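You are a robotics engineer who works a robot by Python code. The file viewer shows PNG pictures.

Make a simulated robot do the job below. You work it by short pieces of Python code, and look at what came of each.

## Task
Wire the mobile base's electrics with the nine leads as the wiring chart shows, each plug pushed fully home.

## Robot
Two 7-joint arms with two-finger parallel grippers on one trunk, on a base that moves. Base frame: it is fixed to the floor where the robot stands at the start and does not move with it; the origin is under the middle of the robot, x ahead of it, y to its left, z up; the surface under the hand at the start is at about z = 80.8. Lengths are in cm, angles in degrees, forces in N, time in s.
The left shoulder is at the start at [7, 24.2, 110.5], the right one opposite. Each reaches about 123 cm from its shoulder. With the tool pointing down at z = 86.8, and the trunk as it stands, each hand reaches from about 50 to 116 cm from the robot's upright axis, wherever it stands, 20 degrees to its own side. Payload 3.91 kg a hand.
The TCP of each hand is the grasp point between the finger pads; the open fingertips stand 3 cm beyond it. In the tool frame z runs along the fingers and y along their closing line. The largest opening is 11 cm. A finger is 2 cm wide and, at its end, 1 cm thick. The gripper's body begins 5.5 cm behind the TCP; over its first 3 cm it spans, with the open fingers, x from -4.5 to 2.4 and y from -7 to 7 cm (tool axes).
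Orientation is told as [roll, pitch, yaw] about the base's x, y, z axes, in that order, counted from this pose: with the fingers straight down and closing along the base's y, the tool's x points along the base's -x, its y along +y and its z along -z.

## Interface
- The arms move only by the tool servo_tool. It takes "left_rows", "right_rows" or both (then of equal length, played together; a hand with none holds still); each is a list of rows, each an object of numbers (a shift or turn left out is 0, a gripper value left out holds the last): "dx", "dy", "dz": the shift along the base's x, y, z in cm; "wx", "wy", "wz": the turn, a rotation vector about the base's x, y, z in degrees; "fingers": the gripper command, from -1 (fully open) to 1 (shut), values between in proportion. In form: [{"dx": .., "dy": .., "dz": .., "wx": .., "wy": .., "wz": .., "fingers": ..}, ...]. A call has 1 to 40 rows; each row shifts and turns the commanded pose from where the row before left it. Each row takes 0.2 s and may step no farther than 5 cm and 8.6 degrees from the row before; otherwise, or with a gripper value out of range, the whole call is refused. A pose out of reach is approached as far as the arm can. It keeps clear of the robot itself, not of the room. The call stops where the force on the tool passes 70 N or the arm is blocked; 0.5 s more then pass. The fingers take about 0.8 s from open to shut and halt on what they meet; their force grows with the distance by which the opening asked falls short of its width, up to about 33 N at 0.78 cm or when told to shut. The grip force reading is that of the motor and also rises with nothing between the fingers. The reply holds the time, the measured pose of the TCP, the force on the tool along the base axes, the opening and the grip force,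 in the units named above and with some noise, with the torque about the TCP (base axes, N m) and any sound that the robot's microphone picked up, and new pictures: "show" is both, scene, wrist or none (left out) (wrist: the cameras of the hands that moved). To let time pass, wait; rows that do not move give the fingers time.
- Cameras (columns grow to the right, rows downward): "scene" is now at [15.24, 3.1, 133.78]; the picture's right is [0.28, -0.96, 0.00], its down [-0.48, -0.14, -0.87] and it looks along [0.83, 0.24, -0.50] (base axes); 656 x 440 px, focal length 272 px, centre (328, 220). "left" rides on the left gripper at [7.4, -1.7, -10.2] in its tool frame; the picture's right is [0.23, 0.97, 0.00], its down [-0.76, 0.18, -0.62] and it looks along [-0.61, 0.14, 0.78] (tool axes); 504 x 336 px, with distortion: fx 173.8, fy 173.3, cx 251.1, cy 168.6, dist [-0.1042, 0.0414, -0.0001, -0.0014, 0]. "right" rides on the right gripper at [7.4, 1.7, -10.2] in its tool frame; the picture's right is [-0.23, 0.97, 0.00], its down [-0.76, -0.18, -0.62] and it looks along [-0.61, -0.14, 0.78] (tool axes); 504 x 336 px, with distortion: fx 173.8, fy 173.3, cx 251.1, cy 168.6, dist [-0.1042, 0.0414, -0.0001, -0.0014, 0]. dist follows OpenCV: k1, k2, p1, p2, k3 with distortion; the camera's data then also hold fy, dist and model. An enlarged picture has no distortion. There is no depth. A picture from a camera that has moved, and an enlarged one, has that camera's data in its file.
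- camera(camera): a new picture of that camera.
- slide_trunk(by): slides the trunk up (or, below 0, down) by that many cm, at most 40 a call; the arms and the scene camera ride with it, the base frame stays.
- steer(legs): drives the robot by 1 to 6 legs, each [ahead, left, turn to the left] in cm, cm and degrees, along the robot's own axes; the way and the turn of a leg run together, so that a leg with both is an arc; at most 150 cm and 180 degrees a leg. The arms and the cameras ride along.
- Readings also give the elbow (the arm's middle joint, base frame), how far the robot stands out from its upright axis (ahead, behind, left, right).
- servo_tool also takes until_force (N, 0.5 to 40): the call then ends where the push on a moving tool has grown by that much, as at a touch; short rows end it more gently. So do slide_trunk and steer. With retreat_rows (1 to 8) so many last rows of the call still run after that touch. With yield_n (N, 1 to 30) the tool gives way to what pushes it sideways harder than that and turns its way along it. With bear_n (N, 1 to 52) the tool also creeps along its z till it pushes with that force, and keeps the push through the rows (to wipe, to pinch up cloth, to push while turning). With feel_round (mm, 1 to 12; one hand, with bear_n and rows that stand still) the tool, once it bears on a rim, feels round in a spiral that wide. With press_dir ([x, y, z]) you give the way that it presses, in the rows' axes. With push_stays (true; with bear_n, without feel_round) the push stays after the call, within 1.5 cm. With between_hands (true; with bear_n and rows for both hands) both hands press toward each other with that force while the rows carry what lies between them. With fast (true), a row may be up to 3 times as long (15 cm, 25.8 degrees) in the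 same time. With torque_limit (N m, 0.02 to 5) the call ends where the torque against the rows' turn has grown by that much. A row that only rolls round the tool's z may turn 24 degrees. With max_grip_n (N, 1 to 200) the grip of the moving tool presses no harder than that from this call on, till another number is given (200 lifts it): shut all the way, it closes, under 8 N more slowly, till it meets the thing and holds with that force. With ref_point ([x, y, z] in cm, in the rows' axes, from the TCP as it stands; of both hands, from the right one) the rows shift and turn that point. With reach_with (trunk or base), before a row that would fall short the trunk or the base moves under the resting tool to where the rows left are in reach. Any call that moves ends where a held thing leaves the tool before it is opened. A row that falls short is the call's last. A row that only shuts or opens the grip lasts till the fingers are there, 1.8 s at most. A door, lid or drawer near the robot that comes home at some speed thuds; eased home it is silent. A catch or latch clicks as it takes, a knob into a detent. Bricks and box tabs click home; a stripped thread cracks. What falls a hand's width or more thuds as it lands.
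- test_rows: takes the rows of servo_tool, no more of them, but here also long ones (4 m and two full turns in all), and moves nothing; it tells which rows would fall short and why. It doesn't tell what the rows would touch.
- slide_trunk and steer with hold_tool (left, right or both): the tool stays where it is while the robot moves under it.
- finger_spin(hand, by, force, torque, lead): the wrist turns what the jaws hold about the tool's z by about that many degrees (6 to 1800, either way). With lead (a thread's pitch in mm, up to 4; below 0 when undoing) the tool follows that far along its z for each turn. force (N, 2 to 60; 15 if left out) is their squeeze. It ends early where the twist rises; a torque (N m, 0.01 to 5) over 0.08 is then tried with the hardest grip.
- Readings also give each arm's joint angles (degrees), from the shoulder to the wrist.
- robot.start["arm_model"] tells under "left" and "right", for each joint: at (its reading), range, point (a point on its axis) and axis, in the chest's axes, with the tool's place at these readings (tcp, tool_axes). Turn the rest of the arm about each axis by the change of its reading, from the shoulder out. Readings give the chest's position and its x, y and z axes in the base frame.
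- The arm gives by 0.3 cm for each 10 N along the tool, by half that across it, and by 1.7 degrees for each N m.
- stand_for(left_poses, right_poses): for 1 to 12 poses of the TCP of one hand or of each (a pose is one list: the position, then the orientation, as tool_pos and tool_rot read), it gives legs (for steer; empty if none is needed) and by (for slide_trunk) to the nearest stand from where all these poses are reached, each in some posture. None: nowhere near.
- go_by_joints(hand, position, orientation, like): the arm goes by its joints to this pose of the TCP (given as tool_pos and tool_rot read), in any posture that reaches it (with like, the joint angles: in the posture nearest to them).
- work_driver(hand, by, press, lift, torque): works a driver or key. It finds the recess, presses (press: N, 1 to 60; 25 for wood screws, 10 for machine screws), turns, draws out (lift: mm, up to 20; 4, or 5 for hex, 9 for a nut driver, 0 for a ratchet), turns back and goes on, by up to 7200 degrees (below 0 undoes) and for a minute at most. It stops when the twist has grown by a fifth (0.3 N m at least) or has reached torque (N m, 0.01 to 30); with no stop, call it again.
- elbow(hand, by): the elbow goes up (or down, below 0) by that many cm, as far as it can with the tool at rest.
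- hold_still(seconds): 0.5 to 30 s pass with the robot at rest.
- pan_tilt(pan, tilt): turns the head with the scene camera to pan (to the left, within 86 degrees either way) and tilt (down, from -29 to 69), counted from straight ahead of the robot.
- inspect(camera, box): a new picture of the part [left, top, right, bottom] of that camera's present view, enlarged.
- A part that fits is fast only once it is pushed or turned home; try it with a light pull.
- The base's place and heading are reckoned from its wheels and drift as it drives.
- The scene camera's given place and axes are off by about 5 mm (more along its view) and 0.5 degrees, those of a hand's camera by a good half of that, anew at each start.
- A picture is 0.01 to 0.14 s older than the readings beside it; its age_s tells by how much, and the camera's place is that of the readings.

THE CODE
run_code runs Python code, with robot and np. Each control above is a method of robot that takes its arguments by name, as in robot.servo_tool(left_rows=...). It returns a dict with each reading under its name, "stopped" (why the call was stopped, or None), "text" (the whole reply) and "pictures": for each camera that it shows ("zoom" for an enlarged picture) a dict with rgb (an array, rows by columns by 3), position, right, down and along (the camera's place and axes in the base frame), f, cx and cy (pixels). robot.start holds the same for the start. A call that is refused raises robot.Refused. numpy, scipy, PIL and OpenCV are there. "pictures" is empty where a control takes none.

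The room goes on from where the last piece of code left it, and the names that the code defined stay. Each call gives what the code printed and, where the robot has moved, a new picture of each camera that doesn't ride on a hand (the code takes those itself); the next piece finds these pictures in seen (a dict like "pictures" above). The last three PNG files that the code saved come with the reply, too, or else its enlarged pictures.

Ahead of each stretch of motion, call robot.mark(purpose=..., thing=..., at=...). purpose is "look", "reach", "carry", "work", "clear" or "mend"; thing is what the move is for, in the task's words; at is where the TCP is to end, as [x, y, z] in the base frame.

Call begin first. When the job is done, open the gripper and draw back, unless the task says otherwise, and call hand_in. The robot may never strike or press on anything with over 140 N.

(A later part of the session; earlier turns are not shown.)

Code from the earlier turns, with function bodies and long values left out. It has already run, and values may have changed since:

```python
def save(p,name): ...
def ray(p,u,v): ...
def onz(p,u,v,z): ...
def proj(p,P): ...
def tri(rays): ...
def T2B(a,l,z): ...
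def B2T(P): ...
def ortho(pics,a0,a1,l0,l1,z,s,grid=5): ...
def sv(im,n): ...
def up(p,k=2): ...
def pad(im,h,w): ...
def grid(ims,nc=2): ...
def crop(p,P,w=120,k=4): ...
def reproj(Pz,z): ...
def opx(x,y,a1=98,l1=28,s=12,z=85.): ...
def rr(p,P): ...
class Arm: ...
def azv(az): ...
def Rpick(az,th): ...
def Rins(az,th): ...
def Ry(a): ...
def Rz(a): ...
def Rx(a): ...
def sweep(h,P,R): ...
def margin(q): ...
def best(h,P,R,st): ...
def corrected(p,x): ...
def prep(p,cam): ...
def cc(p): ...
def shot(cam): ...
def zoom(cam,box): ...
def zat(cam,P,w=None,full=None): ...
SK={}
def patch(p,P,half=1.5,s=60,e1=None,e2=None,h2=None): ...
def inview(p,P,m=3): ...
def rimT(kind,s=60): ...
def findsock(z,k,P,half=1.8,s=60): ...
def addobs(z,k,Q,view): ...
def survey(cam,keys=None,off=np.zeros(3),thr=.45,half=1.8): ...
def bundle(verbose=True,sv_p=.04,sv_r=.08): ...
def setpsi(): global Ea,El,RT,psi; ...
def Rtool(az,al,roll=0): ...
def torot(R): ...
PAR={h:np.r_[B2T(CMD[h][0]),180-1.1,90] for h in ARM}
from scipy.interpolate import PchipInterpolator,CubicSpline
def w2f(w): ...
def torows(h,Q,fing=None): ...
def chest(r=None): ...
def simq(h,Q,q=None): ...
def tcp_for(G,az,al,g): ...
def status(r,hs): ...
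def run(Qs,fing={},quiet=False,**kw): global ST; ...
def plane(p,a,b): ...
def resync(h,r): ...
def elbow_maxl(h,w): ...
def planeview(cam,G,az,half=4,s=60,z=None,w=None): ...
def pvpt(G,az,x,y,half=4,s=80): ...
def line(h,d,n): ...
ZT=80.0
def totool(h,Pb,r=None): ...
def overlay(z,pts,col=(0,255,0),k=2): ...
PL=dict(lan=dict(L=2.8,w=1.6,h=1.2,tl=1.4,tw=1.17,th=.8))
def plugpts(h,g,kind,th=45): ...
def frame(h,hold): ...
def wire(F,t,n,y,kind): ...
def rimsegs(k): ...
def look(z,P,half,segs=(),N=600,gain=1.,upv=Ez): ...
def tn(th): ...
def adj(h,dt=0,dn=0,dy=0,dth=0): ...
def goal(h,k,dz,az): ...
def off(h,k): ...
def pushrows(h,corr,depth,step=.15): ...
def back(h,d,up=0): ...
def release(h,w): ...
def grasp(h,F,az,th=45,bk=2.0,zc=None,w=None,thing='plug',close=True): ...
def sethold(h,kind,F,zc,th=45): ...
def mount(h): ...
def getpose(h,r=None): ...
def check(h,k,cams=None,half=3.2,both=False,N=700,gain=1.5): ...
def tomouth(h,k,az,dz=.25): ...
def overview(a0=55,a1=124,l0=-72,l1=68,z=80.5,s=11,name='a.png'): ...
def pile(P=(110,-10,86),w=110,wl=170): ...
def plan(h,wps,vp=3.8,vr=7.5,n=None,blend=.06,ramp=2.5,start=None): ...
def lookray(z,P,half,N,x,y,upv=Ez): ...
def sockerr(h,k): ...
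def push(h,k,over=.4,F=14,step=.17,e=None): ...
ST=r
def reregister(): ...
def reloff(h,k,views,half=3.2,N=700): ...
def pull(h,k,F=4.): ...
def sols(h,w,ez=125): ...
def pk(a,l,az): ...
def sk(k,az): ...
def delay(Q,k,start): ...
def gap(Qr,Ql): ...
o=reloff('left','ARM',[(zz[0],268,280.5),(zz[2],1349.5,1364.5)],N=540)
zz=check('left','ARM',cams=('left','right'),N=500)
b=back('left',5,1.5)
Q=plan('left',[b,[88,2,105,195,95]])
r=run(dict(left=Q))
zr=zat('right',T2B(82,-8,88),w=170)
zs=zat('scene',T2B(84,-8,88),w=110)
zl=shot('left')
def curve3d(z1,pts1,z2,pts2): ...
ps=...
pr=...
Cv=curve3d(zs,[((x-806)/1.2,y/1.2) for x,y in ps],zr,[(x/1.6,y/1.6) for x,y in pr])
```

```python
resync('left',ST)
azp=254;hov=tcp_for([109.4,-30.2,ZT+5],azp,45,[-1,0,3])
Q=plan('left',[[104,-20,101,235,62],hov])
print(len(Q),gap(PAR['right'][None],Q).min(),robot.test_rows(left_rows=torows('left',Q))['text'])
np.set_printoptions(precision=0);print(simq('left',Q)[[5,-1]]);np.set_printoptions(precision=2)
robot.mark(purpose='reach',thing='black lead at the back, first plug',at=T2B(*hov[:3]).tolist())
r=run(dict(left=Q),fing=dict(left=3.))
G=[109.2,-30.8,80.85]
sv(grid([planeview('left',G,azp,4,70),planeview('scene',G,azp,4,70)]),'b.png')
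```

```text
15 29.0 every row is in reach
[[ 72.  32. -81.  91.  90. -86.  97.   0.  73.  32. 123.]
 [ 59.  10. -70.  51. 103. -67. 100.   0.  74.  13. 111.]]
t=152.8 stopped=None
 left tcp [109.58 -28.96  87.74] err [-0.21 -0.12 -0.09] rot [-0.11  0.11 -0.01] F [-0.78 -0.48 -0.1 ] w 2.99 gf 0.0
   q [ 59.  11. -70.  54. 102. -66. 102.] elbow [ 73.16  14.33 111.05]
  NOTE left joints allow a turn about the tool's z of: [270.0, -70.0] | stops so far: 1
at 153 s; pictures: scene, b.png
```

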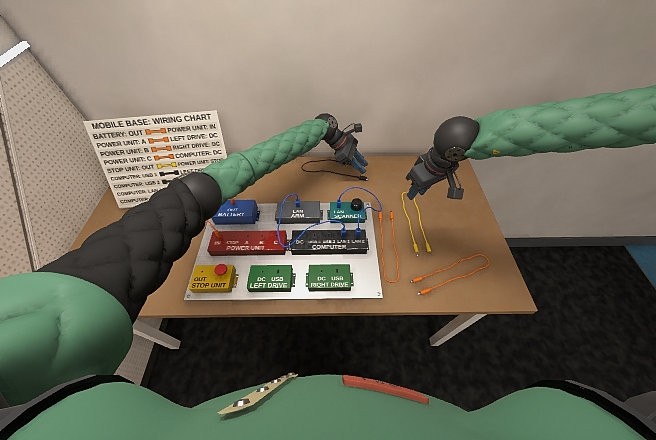

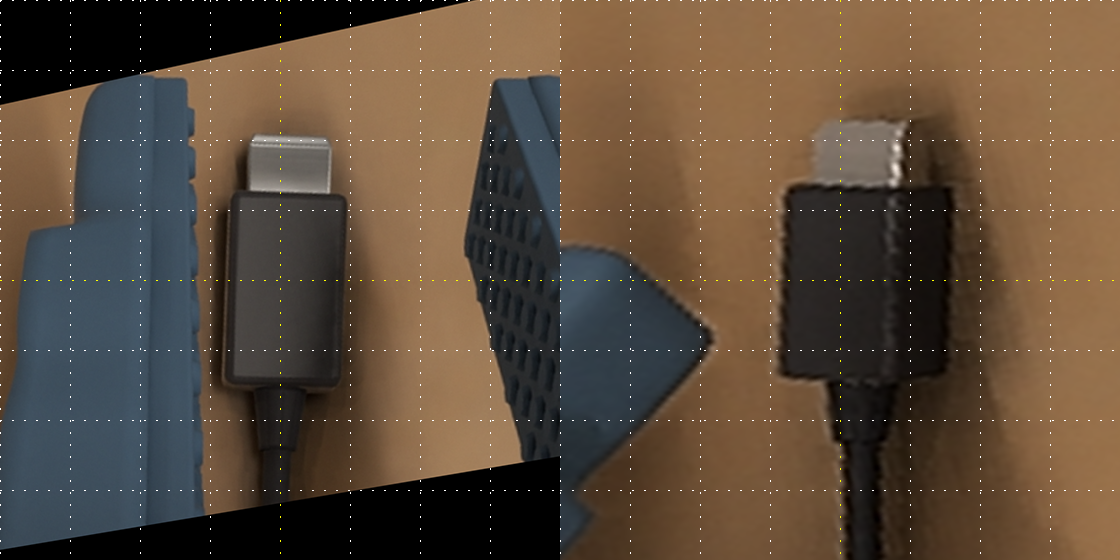

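```python
resync('left',ST)
PL['usb']=dict(L=2.7,w=1.6,h=.8,tl=.9,tw=1.2,th=.45)
F=B2T(pvpt(G,azp,290,194,4,70));azp=252
r=grasp('left',F,azp,th=45,bk=1.9,thing='black lead at the back, first plug')
sethold('left','usb',F,80.45,45)
zz=check('left',None,both=True,N=600)
```

```text
t=156.1 stopped=stopped in row 7 (left hand): the force on the tool changed by as much as was asked; the commanded pose now lies on the row's line, as far along as the tool got
 left tcp [109.87 -28.82  82.9 ] err [ 0.1  -0.06  0.32] rot [-0.   -0.07 -0.1 ] F [-0.46  1.2   0.8 ] w 2.99 gf 0.2
   q [ 57.   8. -69.  47. 102. -68.  95.] elbow [ 72.73  11.43 109.07]
  NOTE left joints allow a turn about the tool's z of: [260.0, -80.0] | stops so far: 1 | stopped in row 7 (left hand): the force on the tool changed by as much as was asked; the commanded pose now lies on the row's line, as far along as the tool got
corner [109.43 -30.17  80.07]
t=156.9 stopped=None
 left tcp [109.98 -28.7   82.77] err [ 0.11  0.12 -0.13] rot [ 0.11 -0.03 -0.03] F [ 0.35 -0.53  0.8 ] w 1.58 gf 33.4
   q [ 57.   8. -69.  46. 102. -68.  95.] elbow [ 72.93  10.83 109.5 ]
  NOTE left joints allow a turn about the tool's z of: [260.0, -80.0] | stops so far: 1
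hold [0.82 0.02 4.09]
at 157 s; pictures: scene, b.png
```

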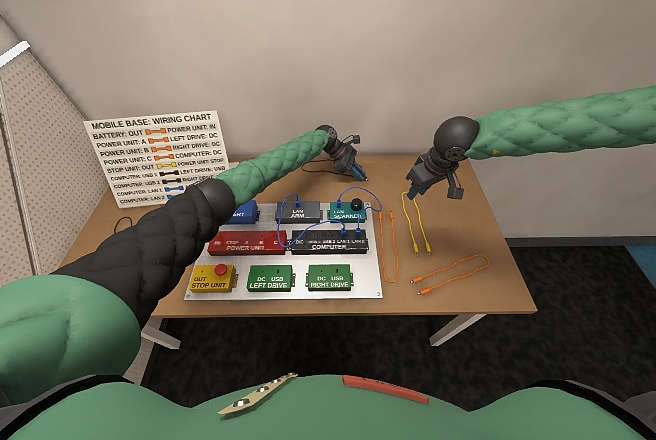

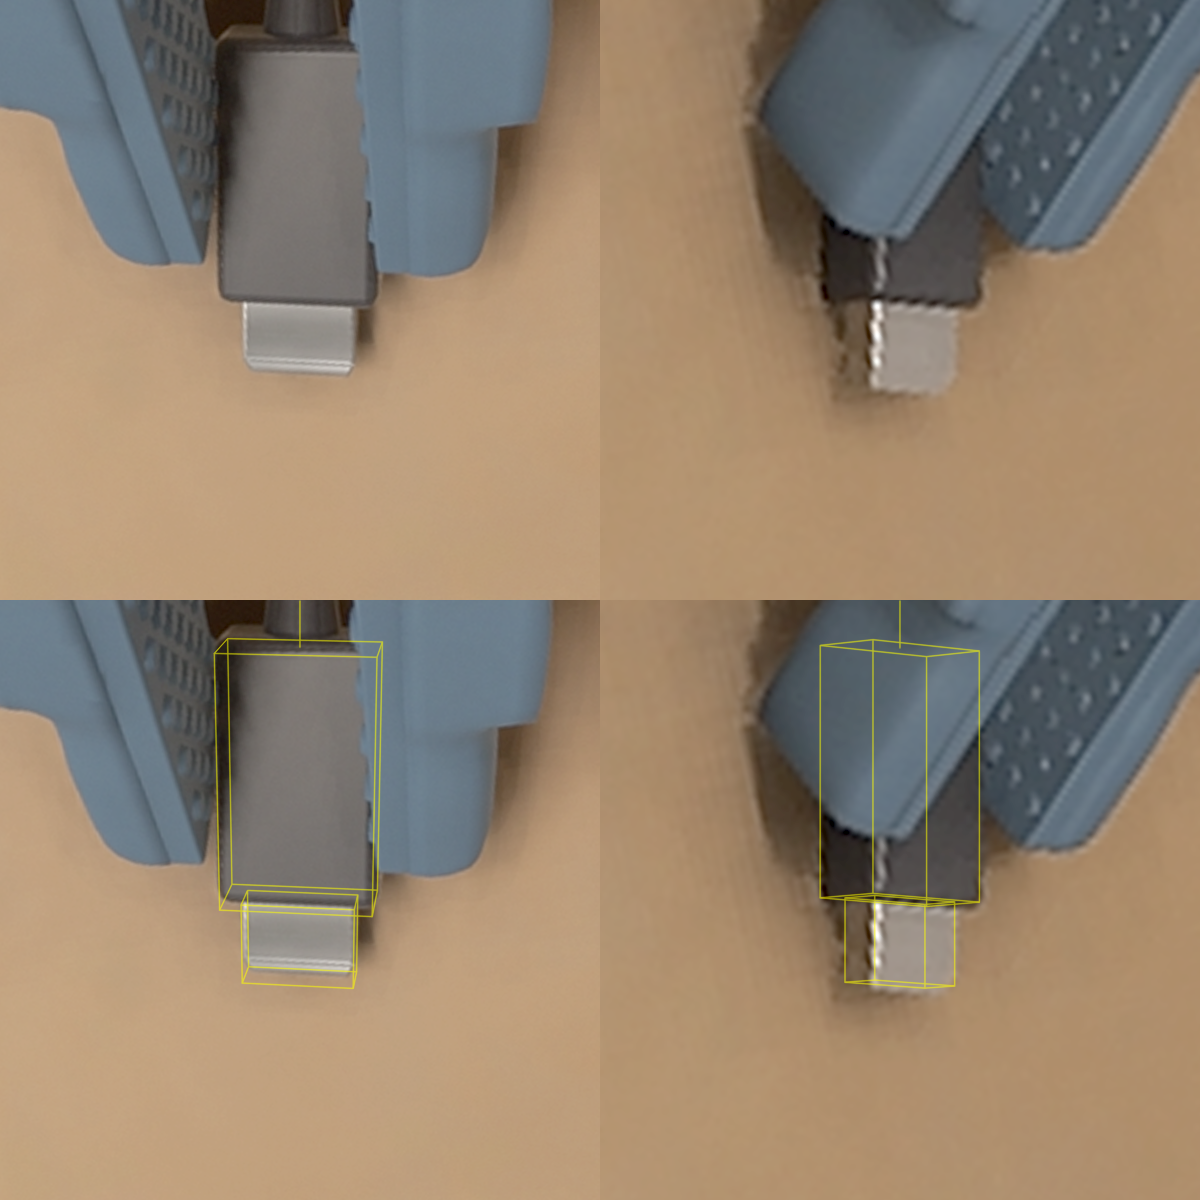

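```python
adj('left',dt=-.1);resync('left',ST)
hv=goal('left','U2',.9+.8,90);p0=PAR['left']
Q=plan('left',[p0+[-1,2,9,-5,8],[94,-17,102,180,85],[79,-14.5,101,110,125],hv+[-4.5,0,3,0,0],hv+[-3.5,0,.3,0,0],hv],vr=8)
print(len(Q),robot.test_rows(left_rows=torows('left',Q))['text'])
robot.mark(purpose='carry',thing='black lead to COMPUTER: USB 2',at=T2B(*hv[:3]).tolist())
r=run(dict(left=Q))
zz=check('left','U2',cams=('left','scene','right'),both=True,N=540)
sv(grid([up(zat('right',T2B(84,-14,90),w=200),1.6),up(zat('scene',T2B(95,-14,86),w=130),1.2)]),'a.png')
```

```text
29 every row is in reach
t=163.1 stopped=None
 left tcp [ 80.18 -14.77  89.67] err [-0.06 -0.1   0.26] rot [0.19 0.34 0.08] F [-0.28 -0.22 -0.5 ] w 1.58 gf 32.9
   q [  67.   45. -102.  113.   84.  -30.  -29.] elbow [ 64.38  43.32 120.88]
  NOTE left joints allow a turn about the tool's z of: [140.0, -200.0] | stops so far: 1
front - socket [-0.08 -0.09  1.95] axis [ -0.34   0.19 -57.3 ] y [57.3   0.08 -0.34]
at 163 s; pictures: scene, b.png, a.png
```

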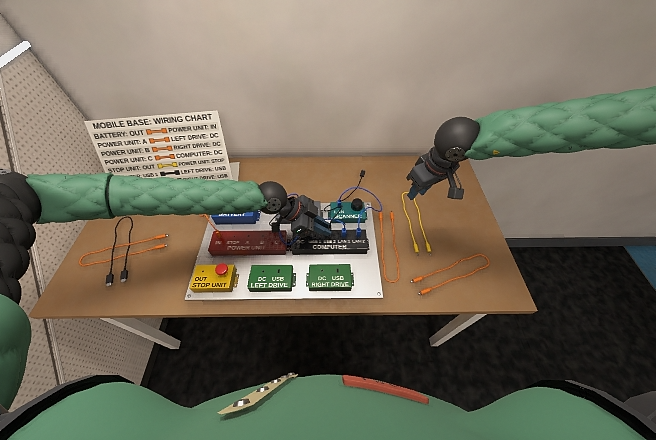

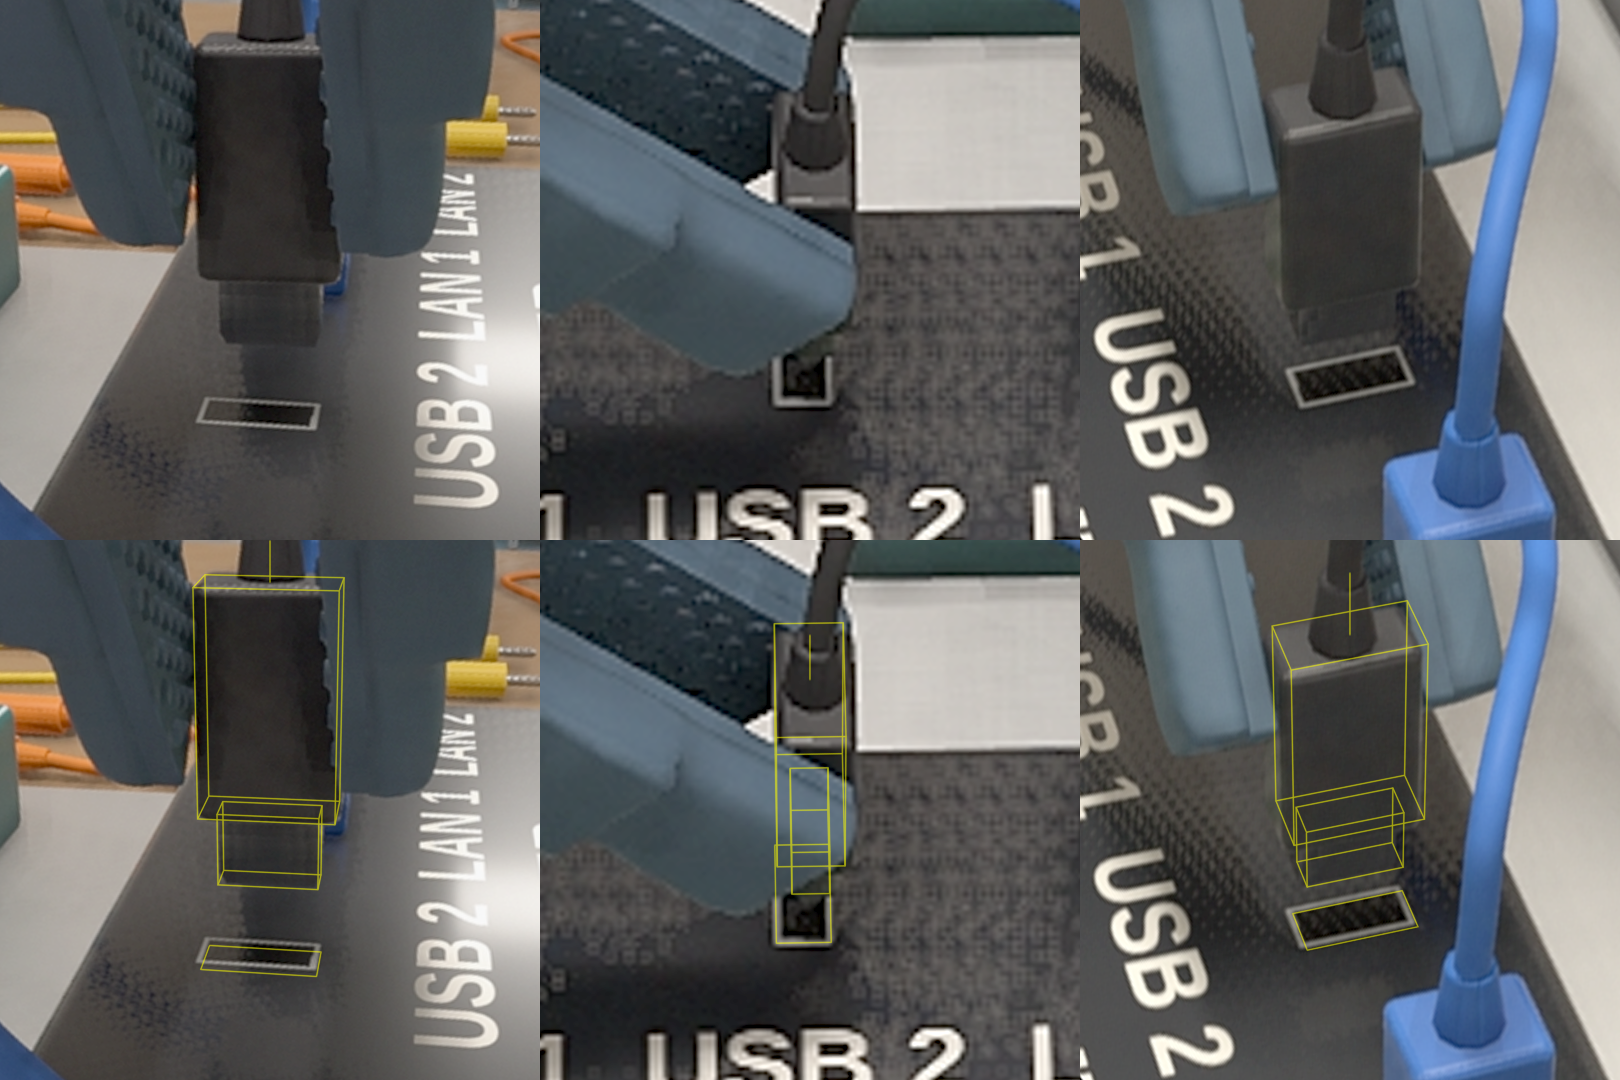

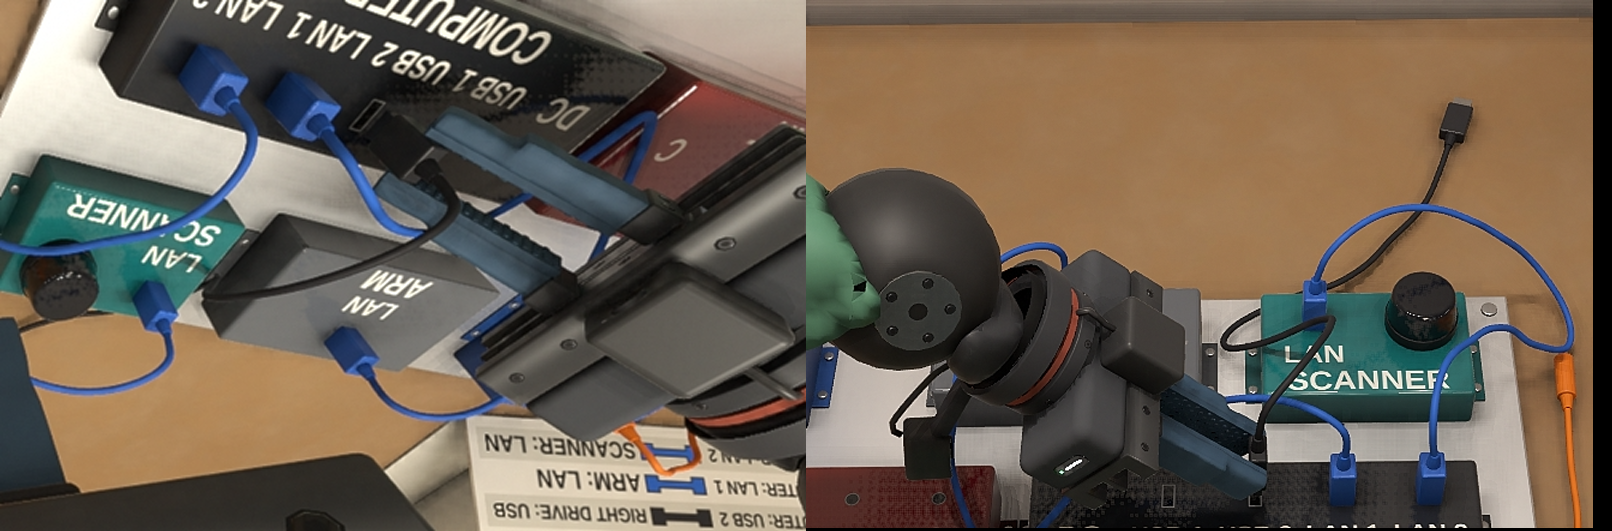

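```python
o=reloff('left','U2',[(zz[0],270.5,259.5),(zz[1],815,803)],N=540);print(o)
adj('left',dn=-.06)
r=push('left','U2',e=np.r_[off('left','U2')[:2]-o,0.06])
if 'snap' in r['text']: pull('left','U2',F=4)
zz=check('left','U2',cams=('left','right'),N=500,both=True)
P=T2B(110,-29,80.6)
sv(grid([planeview('scene',[110.5,-29,80.85],-15,4,70),planeview('right',[110.5,-29,80.85],-15,4,70)]),'a.png')
```

```text
[-0.11 -0.14]
offset [-0.11 -0.14  1.89]
t=165.7 stopped=None
 left tcp [ 80.34 -14.61  87.73] err [-0.01 -0.09  0.6 ] rot [-0.32  0.18  0.12] F [-2.5   0.38 12.2 ] w 1.58 gf 33.3
   q [  65.   45. -101.  111.   85.  -28.  -32.] elbow [ 63.68  42.86 119.8 ]
  NOTE left joints allow a turn about the tool's z of: [140.0, -210.0] | heard: snap | stops so far: 1
after push [ 0.09 -0.02  0.03]
pull force [ 1.69 -1.27 -4.5 ] off [0.03 0.09 0.19] []
front - socket [0.03 0.09 0.19] axis [ -0.14   0.3  -57.3 ] y [57.3   0.27 -0.14]
at 167 s; pictures: scene, b.png, a.png
```

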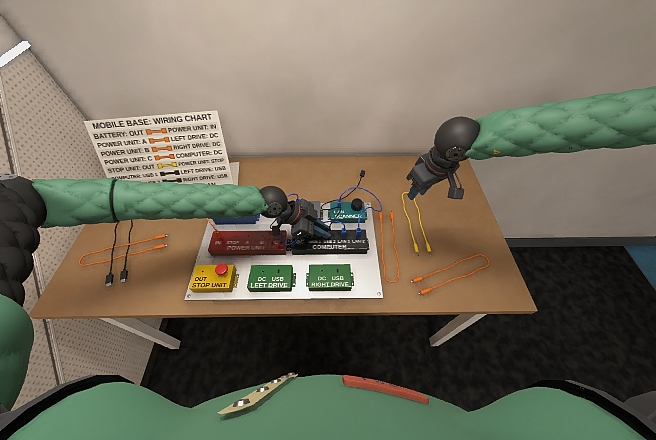

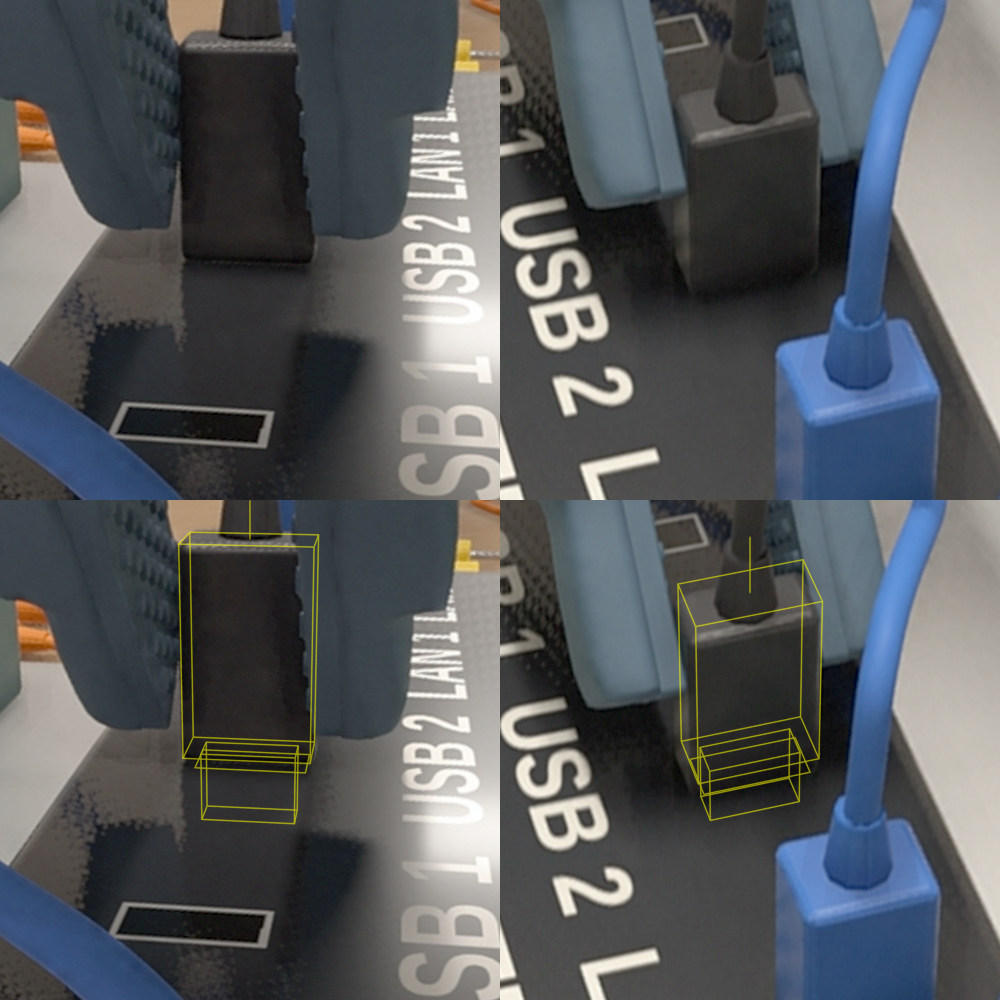

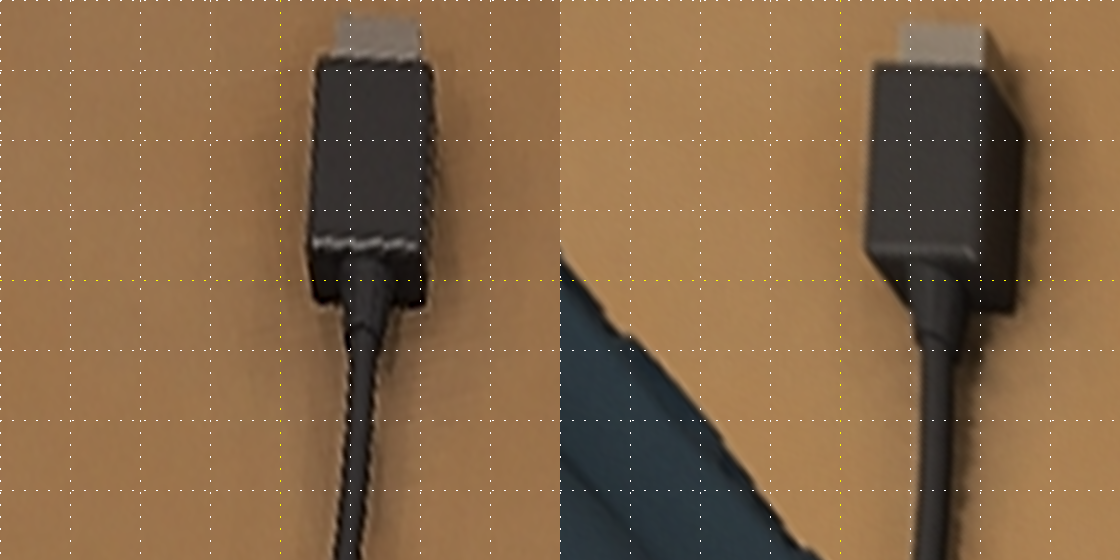

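```python
resync('right',ST);azp=-18
hov=tcp_for([111.4,-30.5,ZT+5],azp,50,[-1,0,3]);g=hov-[0,0,5,0,0]
ins=tcp_for(B2T(SK['RU']),-90,140,[.85,0,3.95])
Q=plan('right',[[97,-42,108,110,90],[108,-33,102,10,62],hov,g,g+[0,-2,12,0,10],[88,-40,100,-60,105],ins+[0,-6,6,0,0],ins],vr=8.2)
np.set_printoptions(precision=0);print(len(Q));print(simq('right',Q)[::5]);print(simq('right',Q)[-1])
for ez in (105,112,118,125,132):
    print(ez,*sols('right',ins,ez),'|',*sols('right',sk('LU',270),ez))
np.set_printoptions(precision=2)
print(robot.test_rows(right_rows=torows('right',Q[1::2]))['text'])
```

```text
52
[[ 104.   54. -125.  125. -107.   58. -134.    0.   58.  -84.  143.]
 [ 103.   49. -122.  116. -100.   65. -102.    0.   62.  -81.  144.]
 [ 102.   45. -118.  106.  -89.   70.  -72.    0.   65.  -78.  144.]
 [  99.   43. -115.   97.  -82.   66.  -40.    0.   67.  -76.  142.]
 [  96.   41. -115.   95.  -87.   52.    1.    0.   68.  -75.  140.]
 [  94.   35. -118.   94. -115.   48.   61.    0.   71.  -71.  139.]
 [  80.   25. -117.   82. -142.   59.  103.    0.   75.  -62.  127.]
 [  87.   32. -112.   91. -116.   66.   94.    0.   73.  -68.  134.]
 [  85.   47. -105.  104.  -90.   70.  109.    0.   64.  -79.  133.]
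 [  73.   57. -102.  120.  -83.   46.  128.    0.   55.  -85.  127.]
 [  60.   52. -104.  122. -105.   23.  151.    0.   56.  -82.  118.]]
[  59.   51. -104.  122. -106.   23.  152.    0.   56.  -81.  118.]
105 [  31.   50.  -69.  122. -107.   42.  142.   45.  -80.  106.] [ 31.  50. -69. 122.  73. -42. -38.  45. -80. 106.] | [  48.   32.  -89.  117. -126.   43.  173.   61.  -67.  105.] [ 48.  32. -89. 117.  54. -43.  -7.  61. -67. 105.]
112 [  46.   52.  -87.  122. -105.   32.  147.   51.  -82.  112.] [ 46.  52. -87. 122.  75. -32. -33.  51. -82. 112.] | [  60.   31. -102.  117. -129.   34. -177.   66.  -66.  112.] [  60.   31. -102.  117.   51.  -34.    3.   66.  -66.  112.]
118 [  62.   50. -106.  122. -106.   21.  153.   57.  -81.  119.] [  62.   50. -106.  122.   74.  -21.  -27.   57.  -81.  119.] | [  71.   27. -114.  117. -135.   26. -163.   71.  -64.  119.] [  71.   27. -114.  117.   45.  -26.   17.   71.  -64.  119.]
125 [  76.   46. -123.  122. -114.   11.  167.   63.  -79.  126.] [  76.   46. -123.  122.   66.  -11.  -13.   63.  -79.  126.] | [  80.   23. -125.  117. -149.   20. -142.   75.  -60.  126.] [  80.   23. -125.  117.   31.  -20.   38.   75.  -60.  126.]
132 [  86.   40. -137.  122.  175.    4. -116.   68.  -74.  132.] [  86.   40. -137.  122.   -5.   -4.   64.   68.  -74.  132.] | [  88.   16. -135.  117. -175.   16. -109.   78.  -55.  133.] [  88.   16. -135.  117.    5.  -16.   71.   78.  -55.  133.]
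every row is in reach
at 167 s; pictures: scene
```

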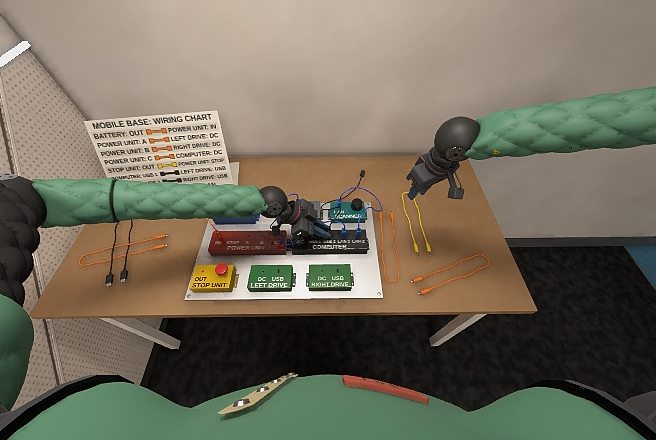

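```python
im=overview(58,100,18,68,s=22)
b=back('left',5,2)
azl=198;hovl=tcp_for([68,50.8,ZT+6],azl,50,[-1,0,3])
Ql=plan('left',[b,[76,-2,104,105,125],[70,38,104,175,72],hovl])
Qr=plan('right',[[97,-42,108,110,90],[108,-33,102,10,62],hov],vr=8.2)
print(len(Qr),len(Ql),gap(Qr,Ql).min(),np.round([elbow_maxl('left',w) for w in Ql[::2]]))
np.set_printoptions(precision=0);print(simq('left',Ql)[::5]);np.set_printoptions(precision=2)
print(robot.test_rows(left_rows=torows('left',Ql))['text'])
```

```text
32 26 29.0 [43. 46. 50. 54. 56. 58. 59. 60. 61. 61. 61. 61. 60.]
[[  65.   45. -101.  111.   87.  -29.  -34.    0.   64.   43.  120.]
 [  75.   60. -100.  127.   76.  -39.  -10.    0.   57.   52.  129.]
 [  80.   73. -100.  135.   69.  -60.   14.    0.   46.   58.  134.]
 [  82.   83. -101.  128.   79.  -79.   24.    0.   38.   60.  136.]
 [  80.   85. -104.  111.   93.  -90.   28.    0.   35.   61.  136.]
 [  73.   79. -109.   89.  106.  -90.   24.    0.   40.   60.  133.]]
every row is in reach
at 167 s; pictures: scene, a.png
```

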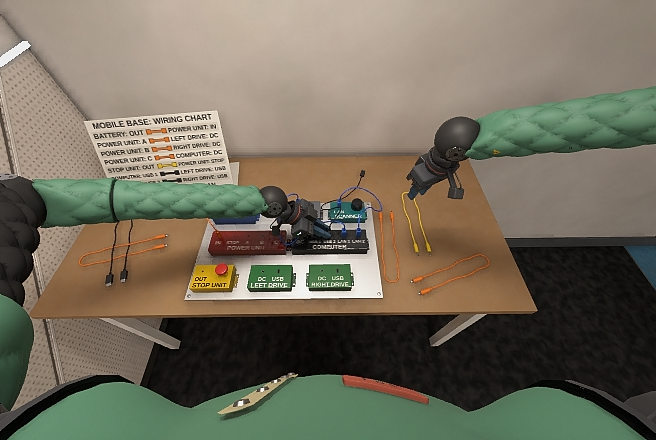

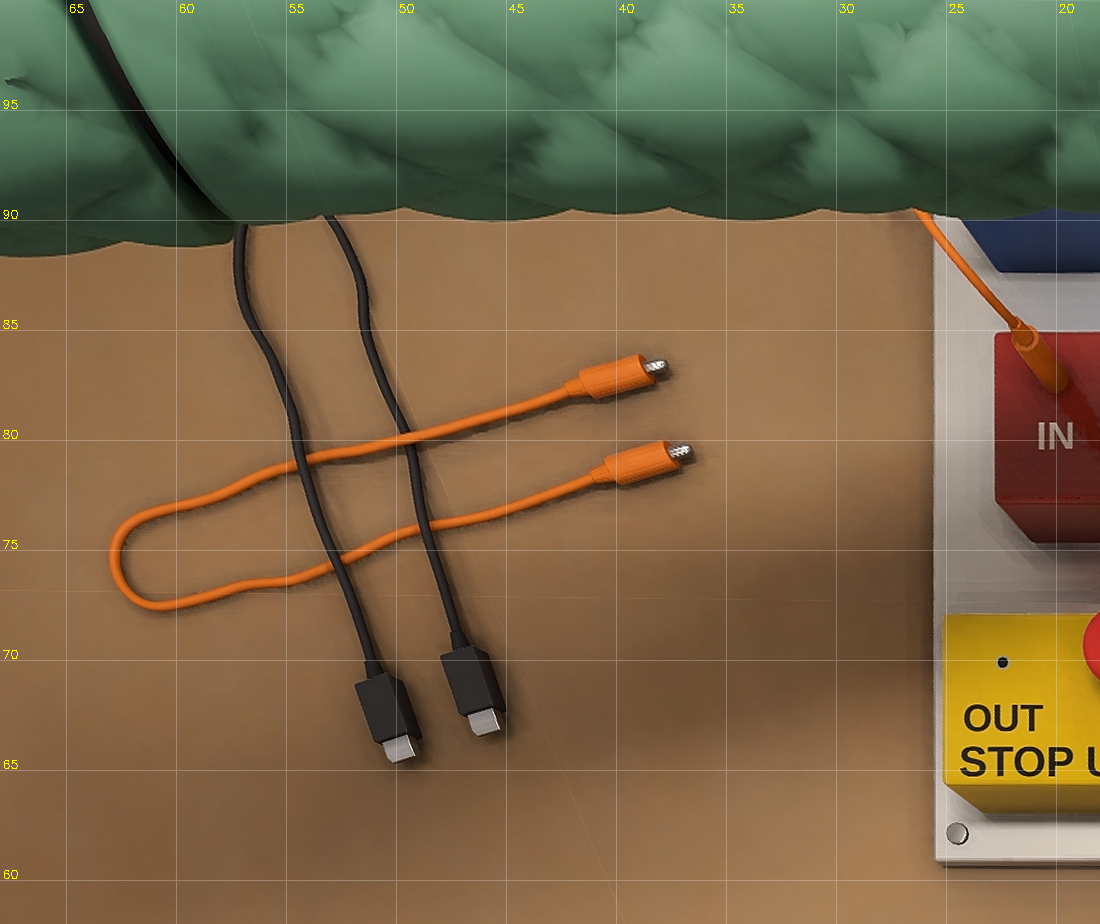

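```python
robot.mark(purpose='clear',thing='black plug in COMPUTER: USB 2',at=T2B(*b[:3]).tolist())
release('left',2.8);b=back('left',5,2)
azl=196;hovl=tcp_for([68.2,50.5,ZT+5],azl,45,[-1,0,3])
Qr=plan('right',[[97,-42,108,110,90],[108,-33,102,10,62],hov],vr=8.2)
Ql=plan('left',[b,[76,-2,104,105,125],[70,38,104,175,72],hovl],n=len(Qr))
robot.mark(purpose='reach',thing='black lead at the back, second plug',at=T2B(*hov[:3]).tolist())
r=run(dict(right=Qr,left=Ql),fing=dict(right=3.))
G=[112,-30.7,80.85];Gl=[67.6,50.4,80.85]
sv(grid([planeview('right',G,azp,4,70),planeview('left',Gl,azl,4,70)]),'b.png')
sv(grid([up(shot('right'),1.5),up(zat('scene',T2B(88,-14,86),w=130),1.2)]),'a.png')
```

```text
t=174.9 stopped=None
 right tcp [110.34 -30.2   88.  ] err [ 0.04 -0.06  0.06] rot [ 0.14  0.06 -0.06] F [-0.25 -0.45 -0.5 ] w 3.00 gf 0.2
   q [  82.   27. -116.   86. -143.   61.  104.] elbow [ 73.88 -62.86 128.97]
 left tcp [69.61 50.9  88.  ] err [0.05 0.01 0.17] rot [0.09 0.12 0.09] F [-0.5  -0.26  0.  ] w 2.76 gf 0.1
   q [  73.   77. -110.   88.  107.  -94.   23.] elbow [ 41.85  59.65 132.01]
  NOTE left joints allow a turn about the tool's z of: [190.0, -150.0] | right joints allow a turn about the tool's z of: [100.0, -290.0] | stops so far: 1
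at 175 s; pictures: scene, b.png, a.png
```

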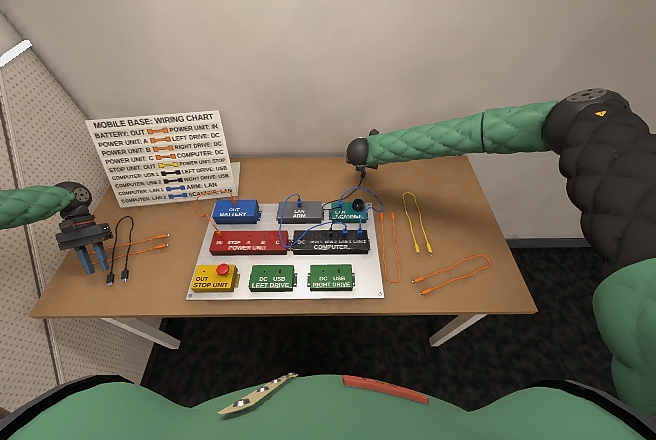

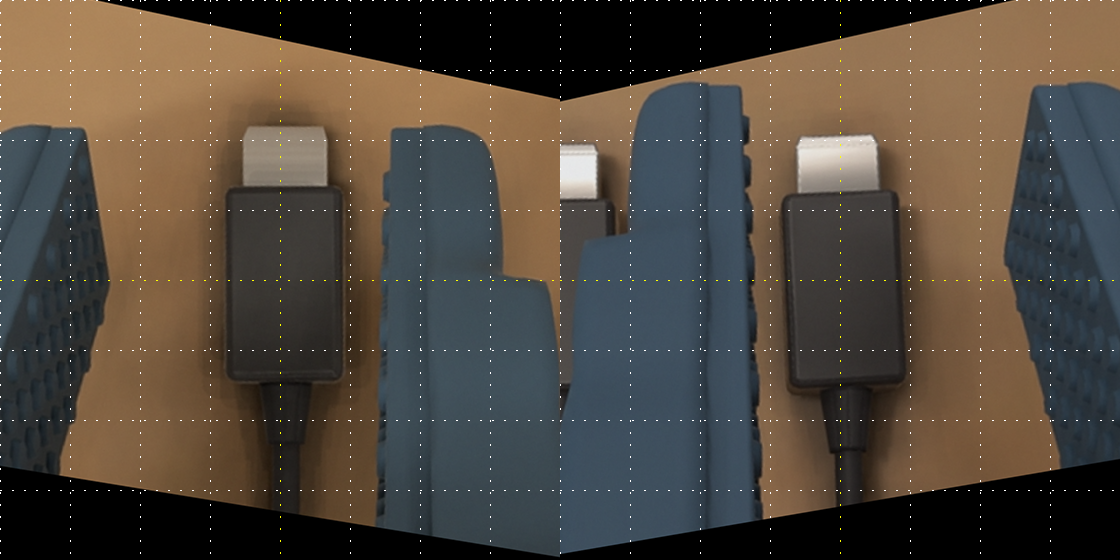

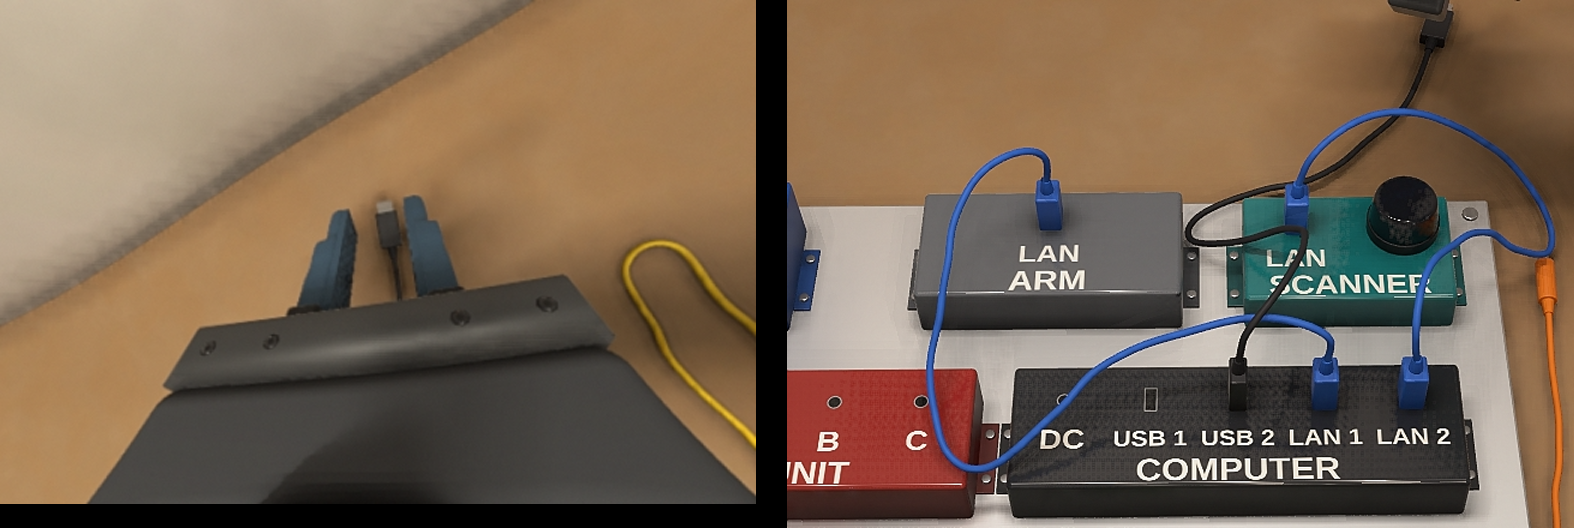

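```python
resync('right',ST)
Fl=B2T(pvpt(Gl,azl,840-560,192,4,70));azl=198
F=B2T(pvpt(G,azp,286,187,4,70))
r=grasp('right',F,azp,th=50,bk=1.9,thing='black lead at the back, second plug')
sethold('right','usb',F,80.45,50)
zz=check('right',None,cams=('right',),N=500)
resync('right',ST);p0=PAR['right']
Q=plan('right',[p0+[-1,0,10,0,6],[101,-27,112,-40,80],[92,-30,121,-60,100]],vp=3.4)
print(len(Q),robot.test_rows(right_rows=torows('right',Q))['text'])
robot.mark(purpose='carry',thing='black lead to RIGHT DRIVE: USB',at=T2B(*Q[-1][:3]).tolist())
r=run(dict(right=Q))
sv(up(zat('scene',T2B(88,-22,95),w=150),1.5),'a.png')
```

```text
t=178.1 stopped=stopped in row 6 (right hand): the force on the tool changed by as much as was asked; the commanded pose now lies on the row's line, as far along as the tool got
 right tcp [110.42 -30.34  82.93] err [ 0.05 -0.01  0.24] rot [ 0.09  0.08 -0.14] F [-0.17  0.79  0.  ] w 3.00 gf 0.0
   q [  78.   25. -117.   82. -146.   58.  105.] elbow [ 74.22 -61.36 125.65]
  NOTE right joints allow a turn about the tool's z of: [90.0, -290.0] | stops so far: 1 | stopped in row 6 (right hand): the force on the tool changed by as much as was asked; the commanded pose now lies on the row's line, as far along as the tool got
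corner [111.52 -30.7   79.99]
t=178.6 stopped=None
 right tcp [110.43 -30.35  82.91] err [ 0.01 -0.01 -0.02] rot [ 0.02  0.02 -0.01] F [ 0.42 -0.97  0.8 ] w 1.57 gf 33.0
   q [  78.   25. -117.   82. -146.   58.  105.] elbow [ 74.22 -61.36 125.65]
  NOTE right joints allow a turn about the tool's z of: [90.0, -290.0] | stops so far: 1
hold [0.67 0.05 3.77]
16 every row is in reach
t=182.4 stopped=None
 right tcp [ 92.1  -30.06 120.93] err [ 0.1  -0.06 -0.07] rot [-0.17 -0.07  0.19] F [-0.47 -0.16 -0.5 ] w 1.57 gf 32.5
   q [ 95.  44. -94. 108. -78.  83. 122.] elbow [ 66.35 -75.7  141.46]
  NOTE right joints allow a turn about the tool's z of: [50.0, -290.0] | stops so far: 1
at 183 s; pictures: scene, b.png, a.png
```

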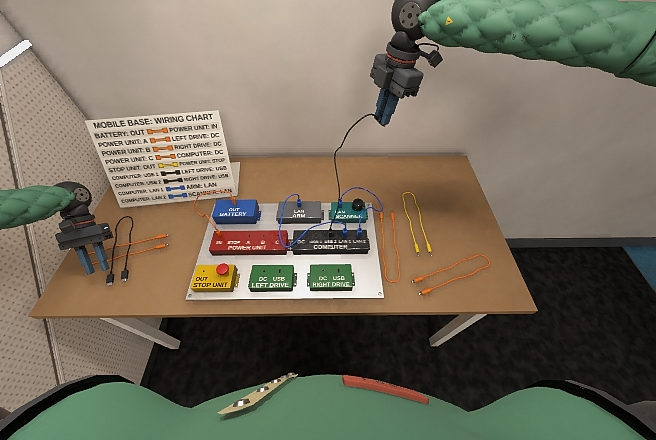

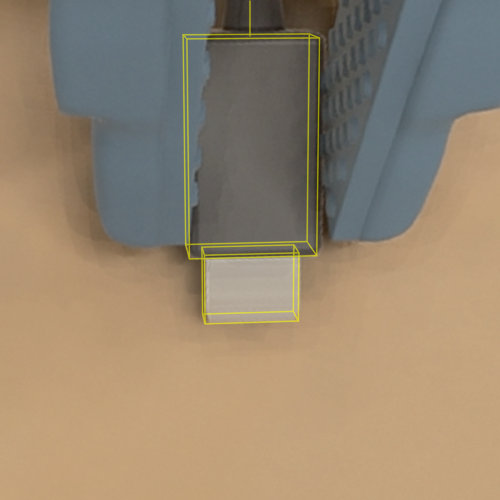

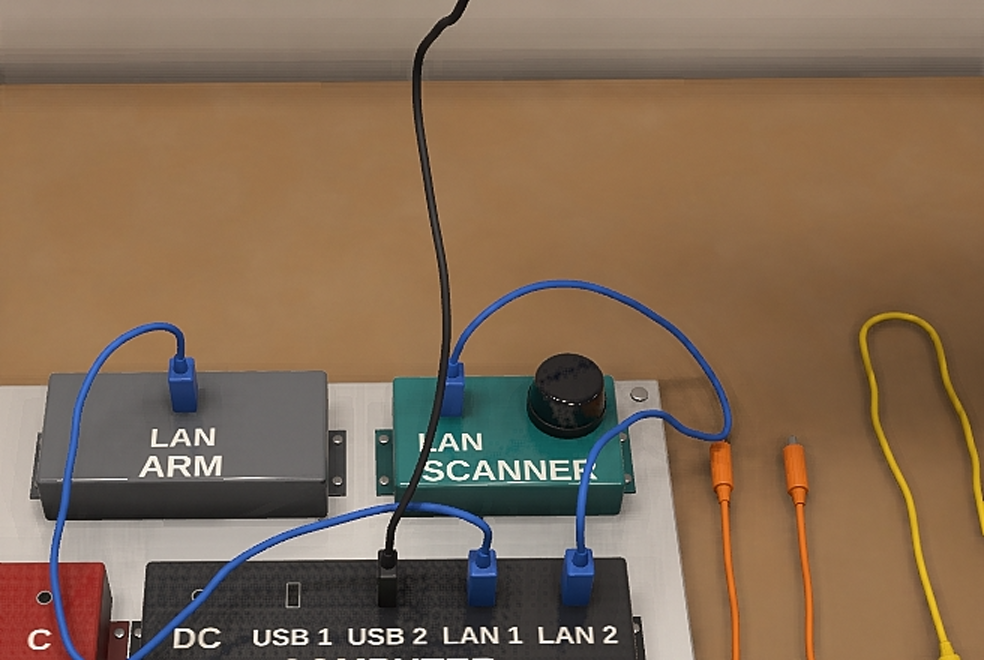

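```python
resync('right',ST)
hv=goal('right','RU',.9+.8,-90)
Q=plan('right',[[86,-44,106,-72,120],[72,-41,96,-85,135],hv+[0,-4,3,0,0],hv],vp=3.4)
print(len(Q),robot.test_rows(right_rows=torows('right',Q))['text'])
robot.mark(purpose='carry',thing='black lead to RIGHT DRIVE: USB',at=T2B(*hv[:3]).tolist())
r=run(dict(right=Q))
zz=check('right','RU',both=True,N=600)
sv(grid([up(zat('scene',T2B(78,-22,88),w=130),1.3),up(shot('right'),1.6)]),'a.png')
```

```text
21 every row is in reach
t=187.3 stopped=None
 right tcp [ 67.93 -21.64  88.57] err [-0.17  0.08  0.09] rot [-0.2  0.1  0.2] F [ 0.12  0.38 -0.4 ] w 1.57 gf 33.2
   q [  59.   52. -102.  124. -106.   25.  152.] elbow [ 54.76 -81.52 118.56]
  NOTE right joints allow a turn about the tool's z of: [20.0, -360.0] | stops so far: 1
front - socket [-0.19  0.07  1.78] axis [ -0.1  -0.2 -57.3] y [-57.3  -0.2   0.1]
at 187 s; pictures: scene, b.png, a.png
```

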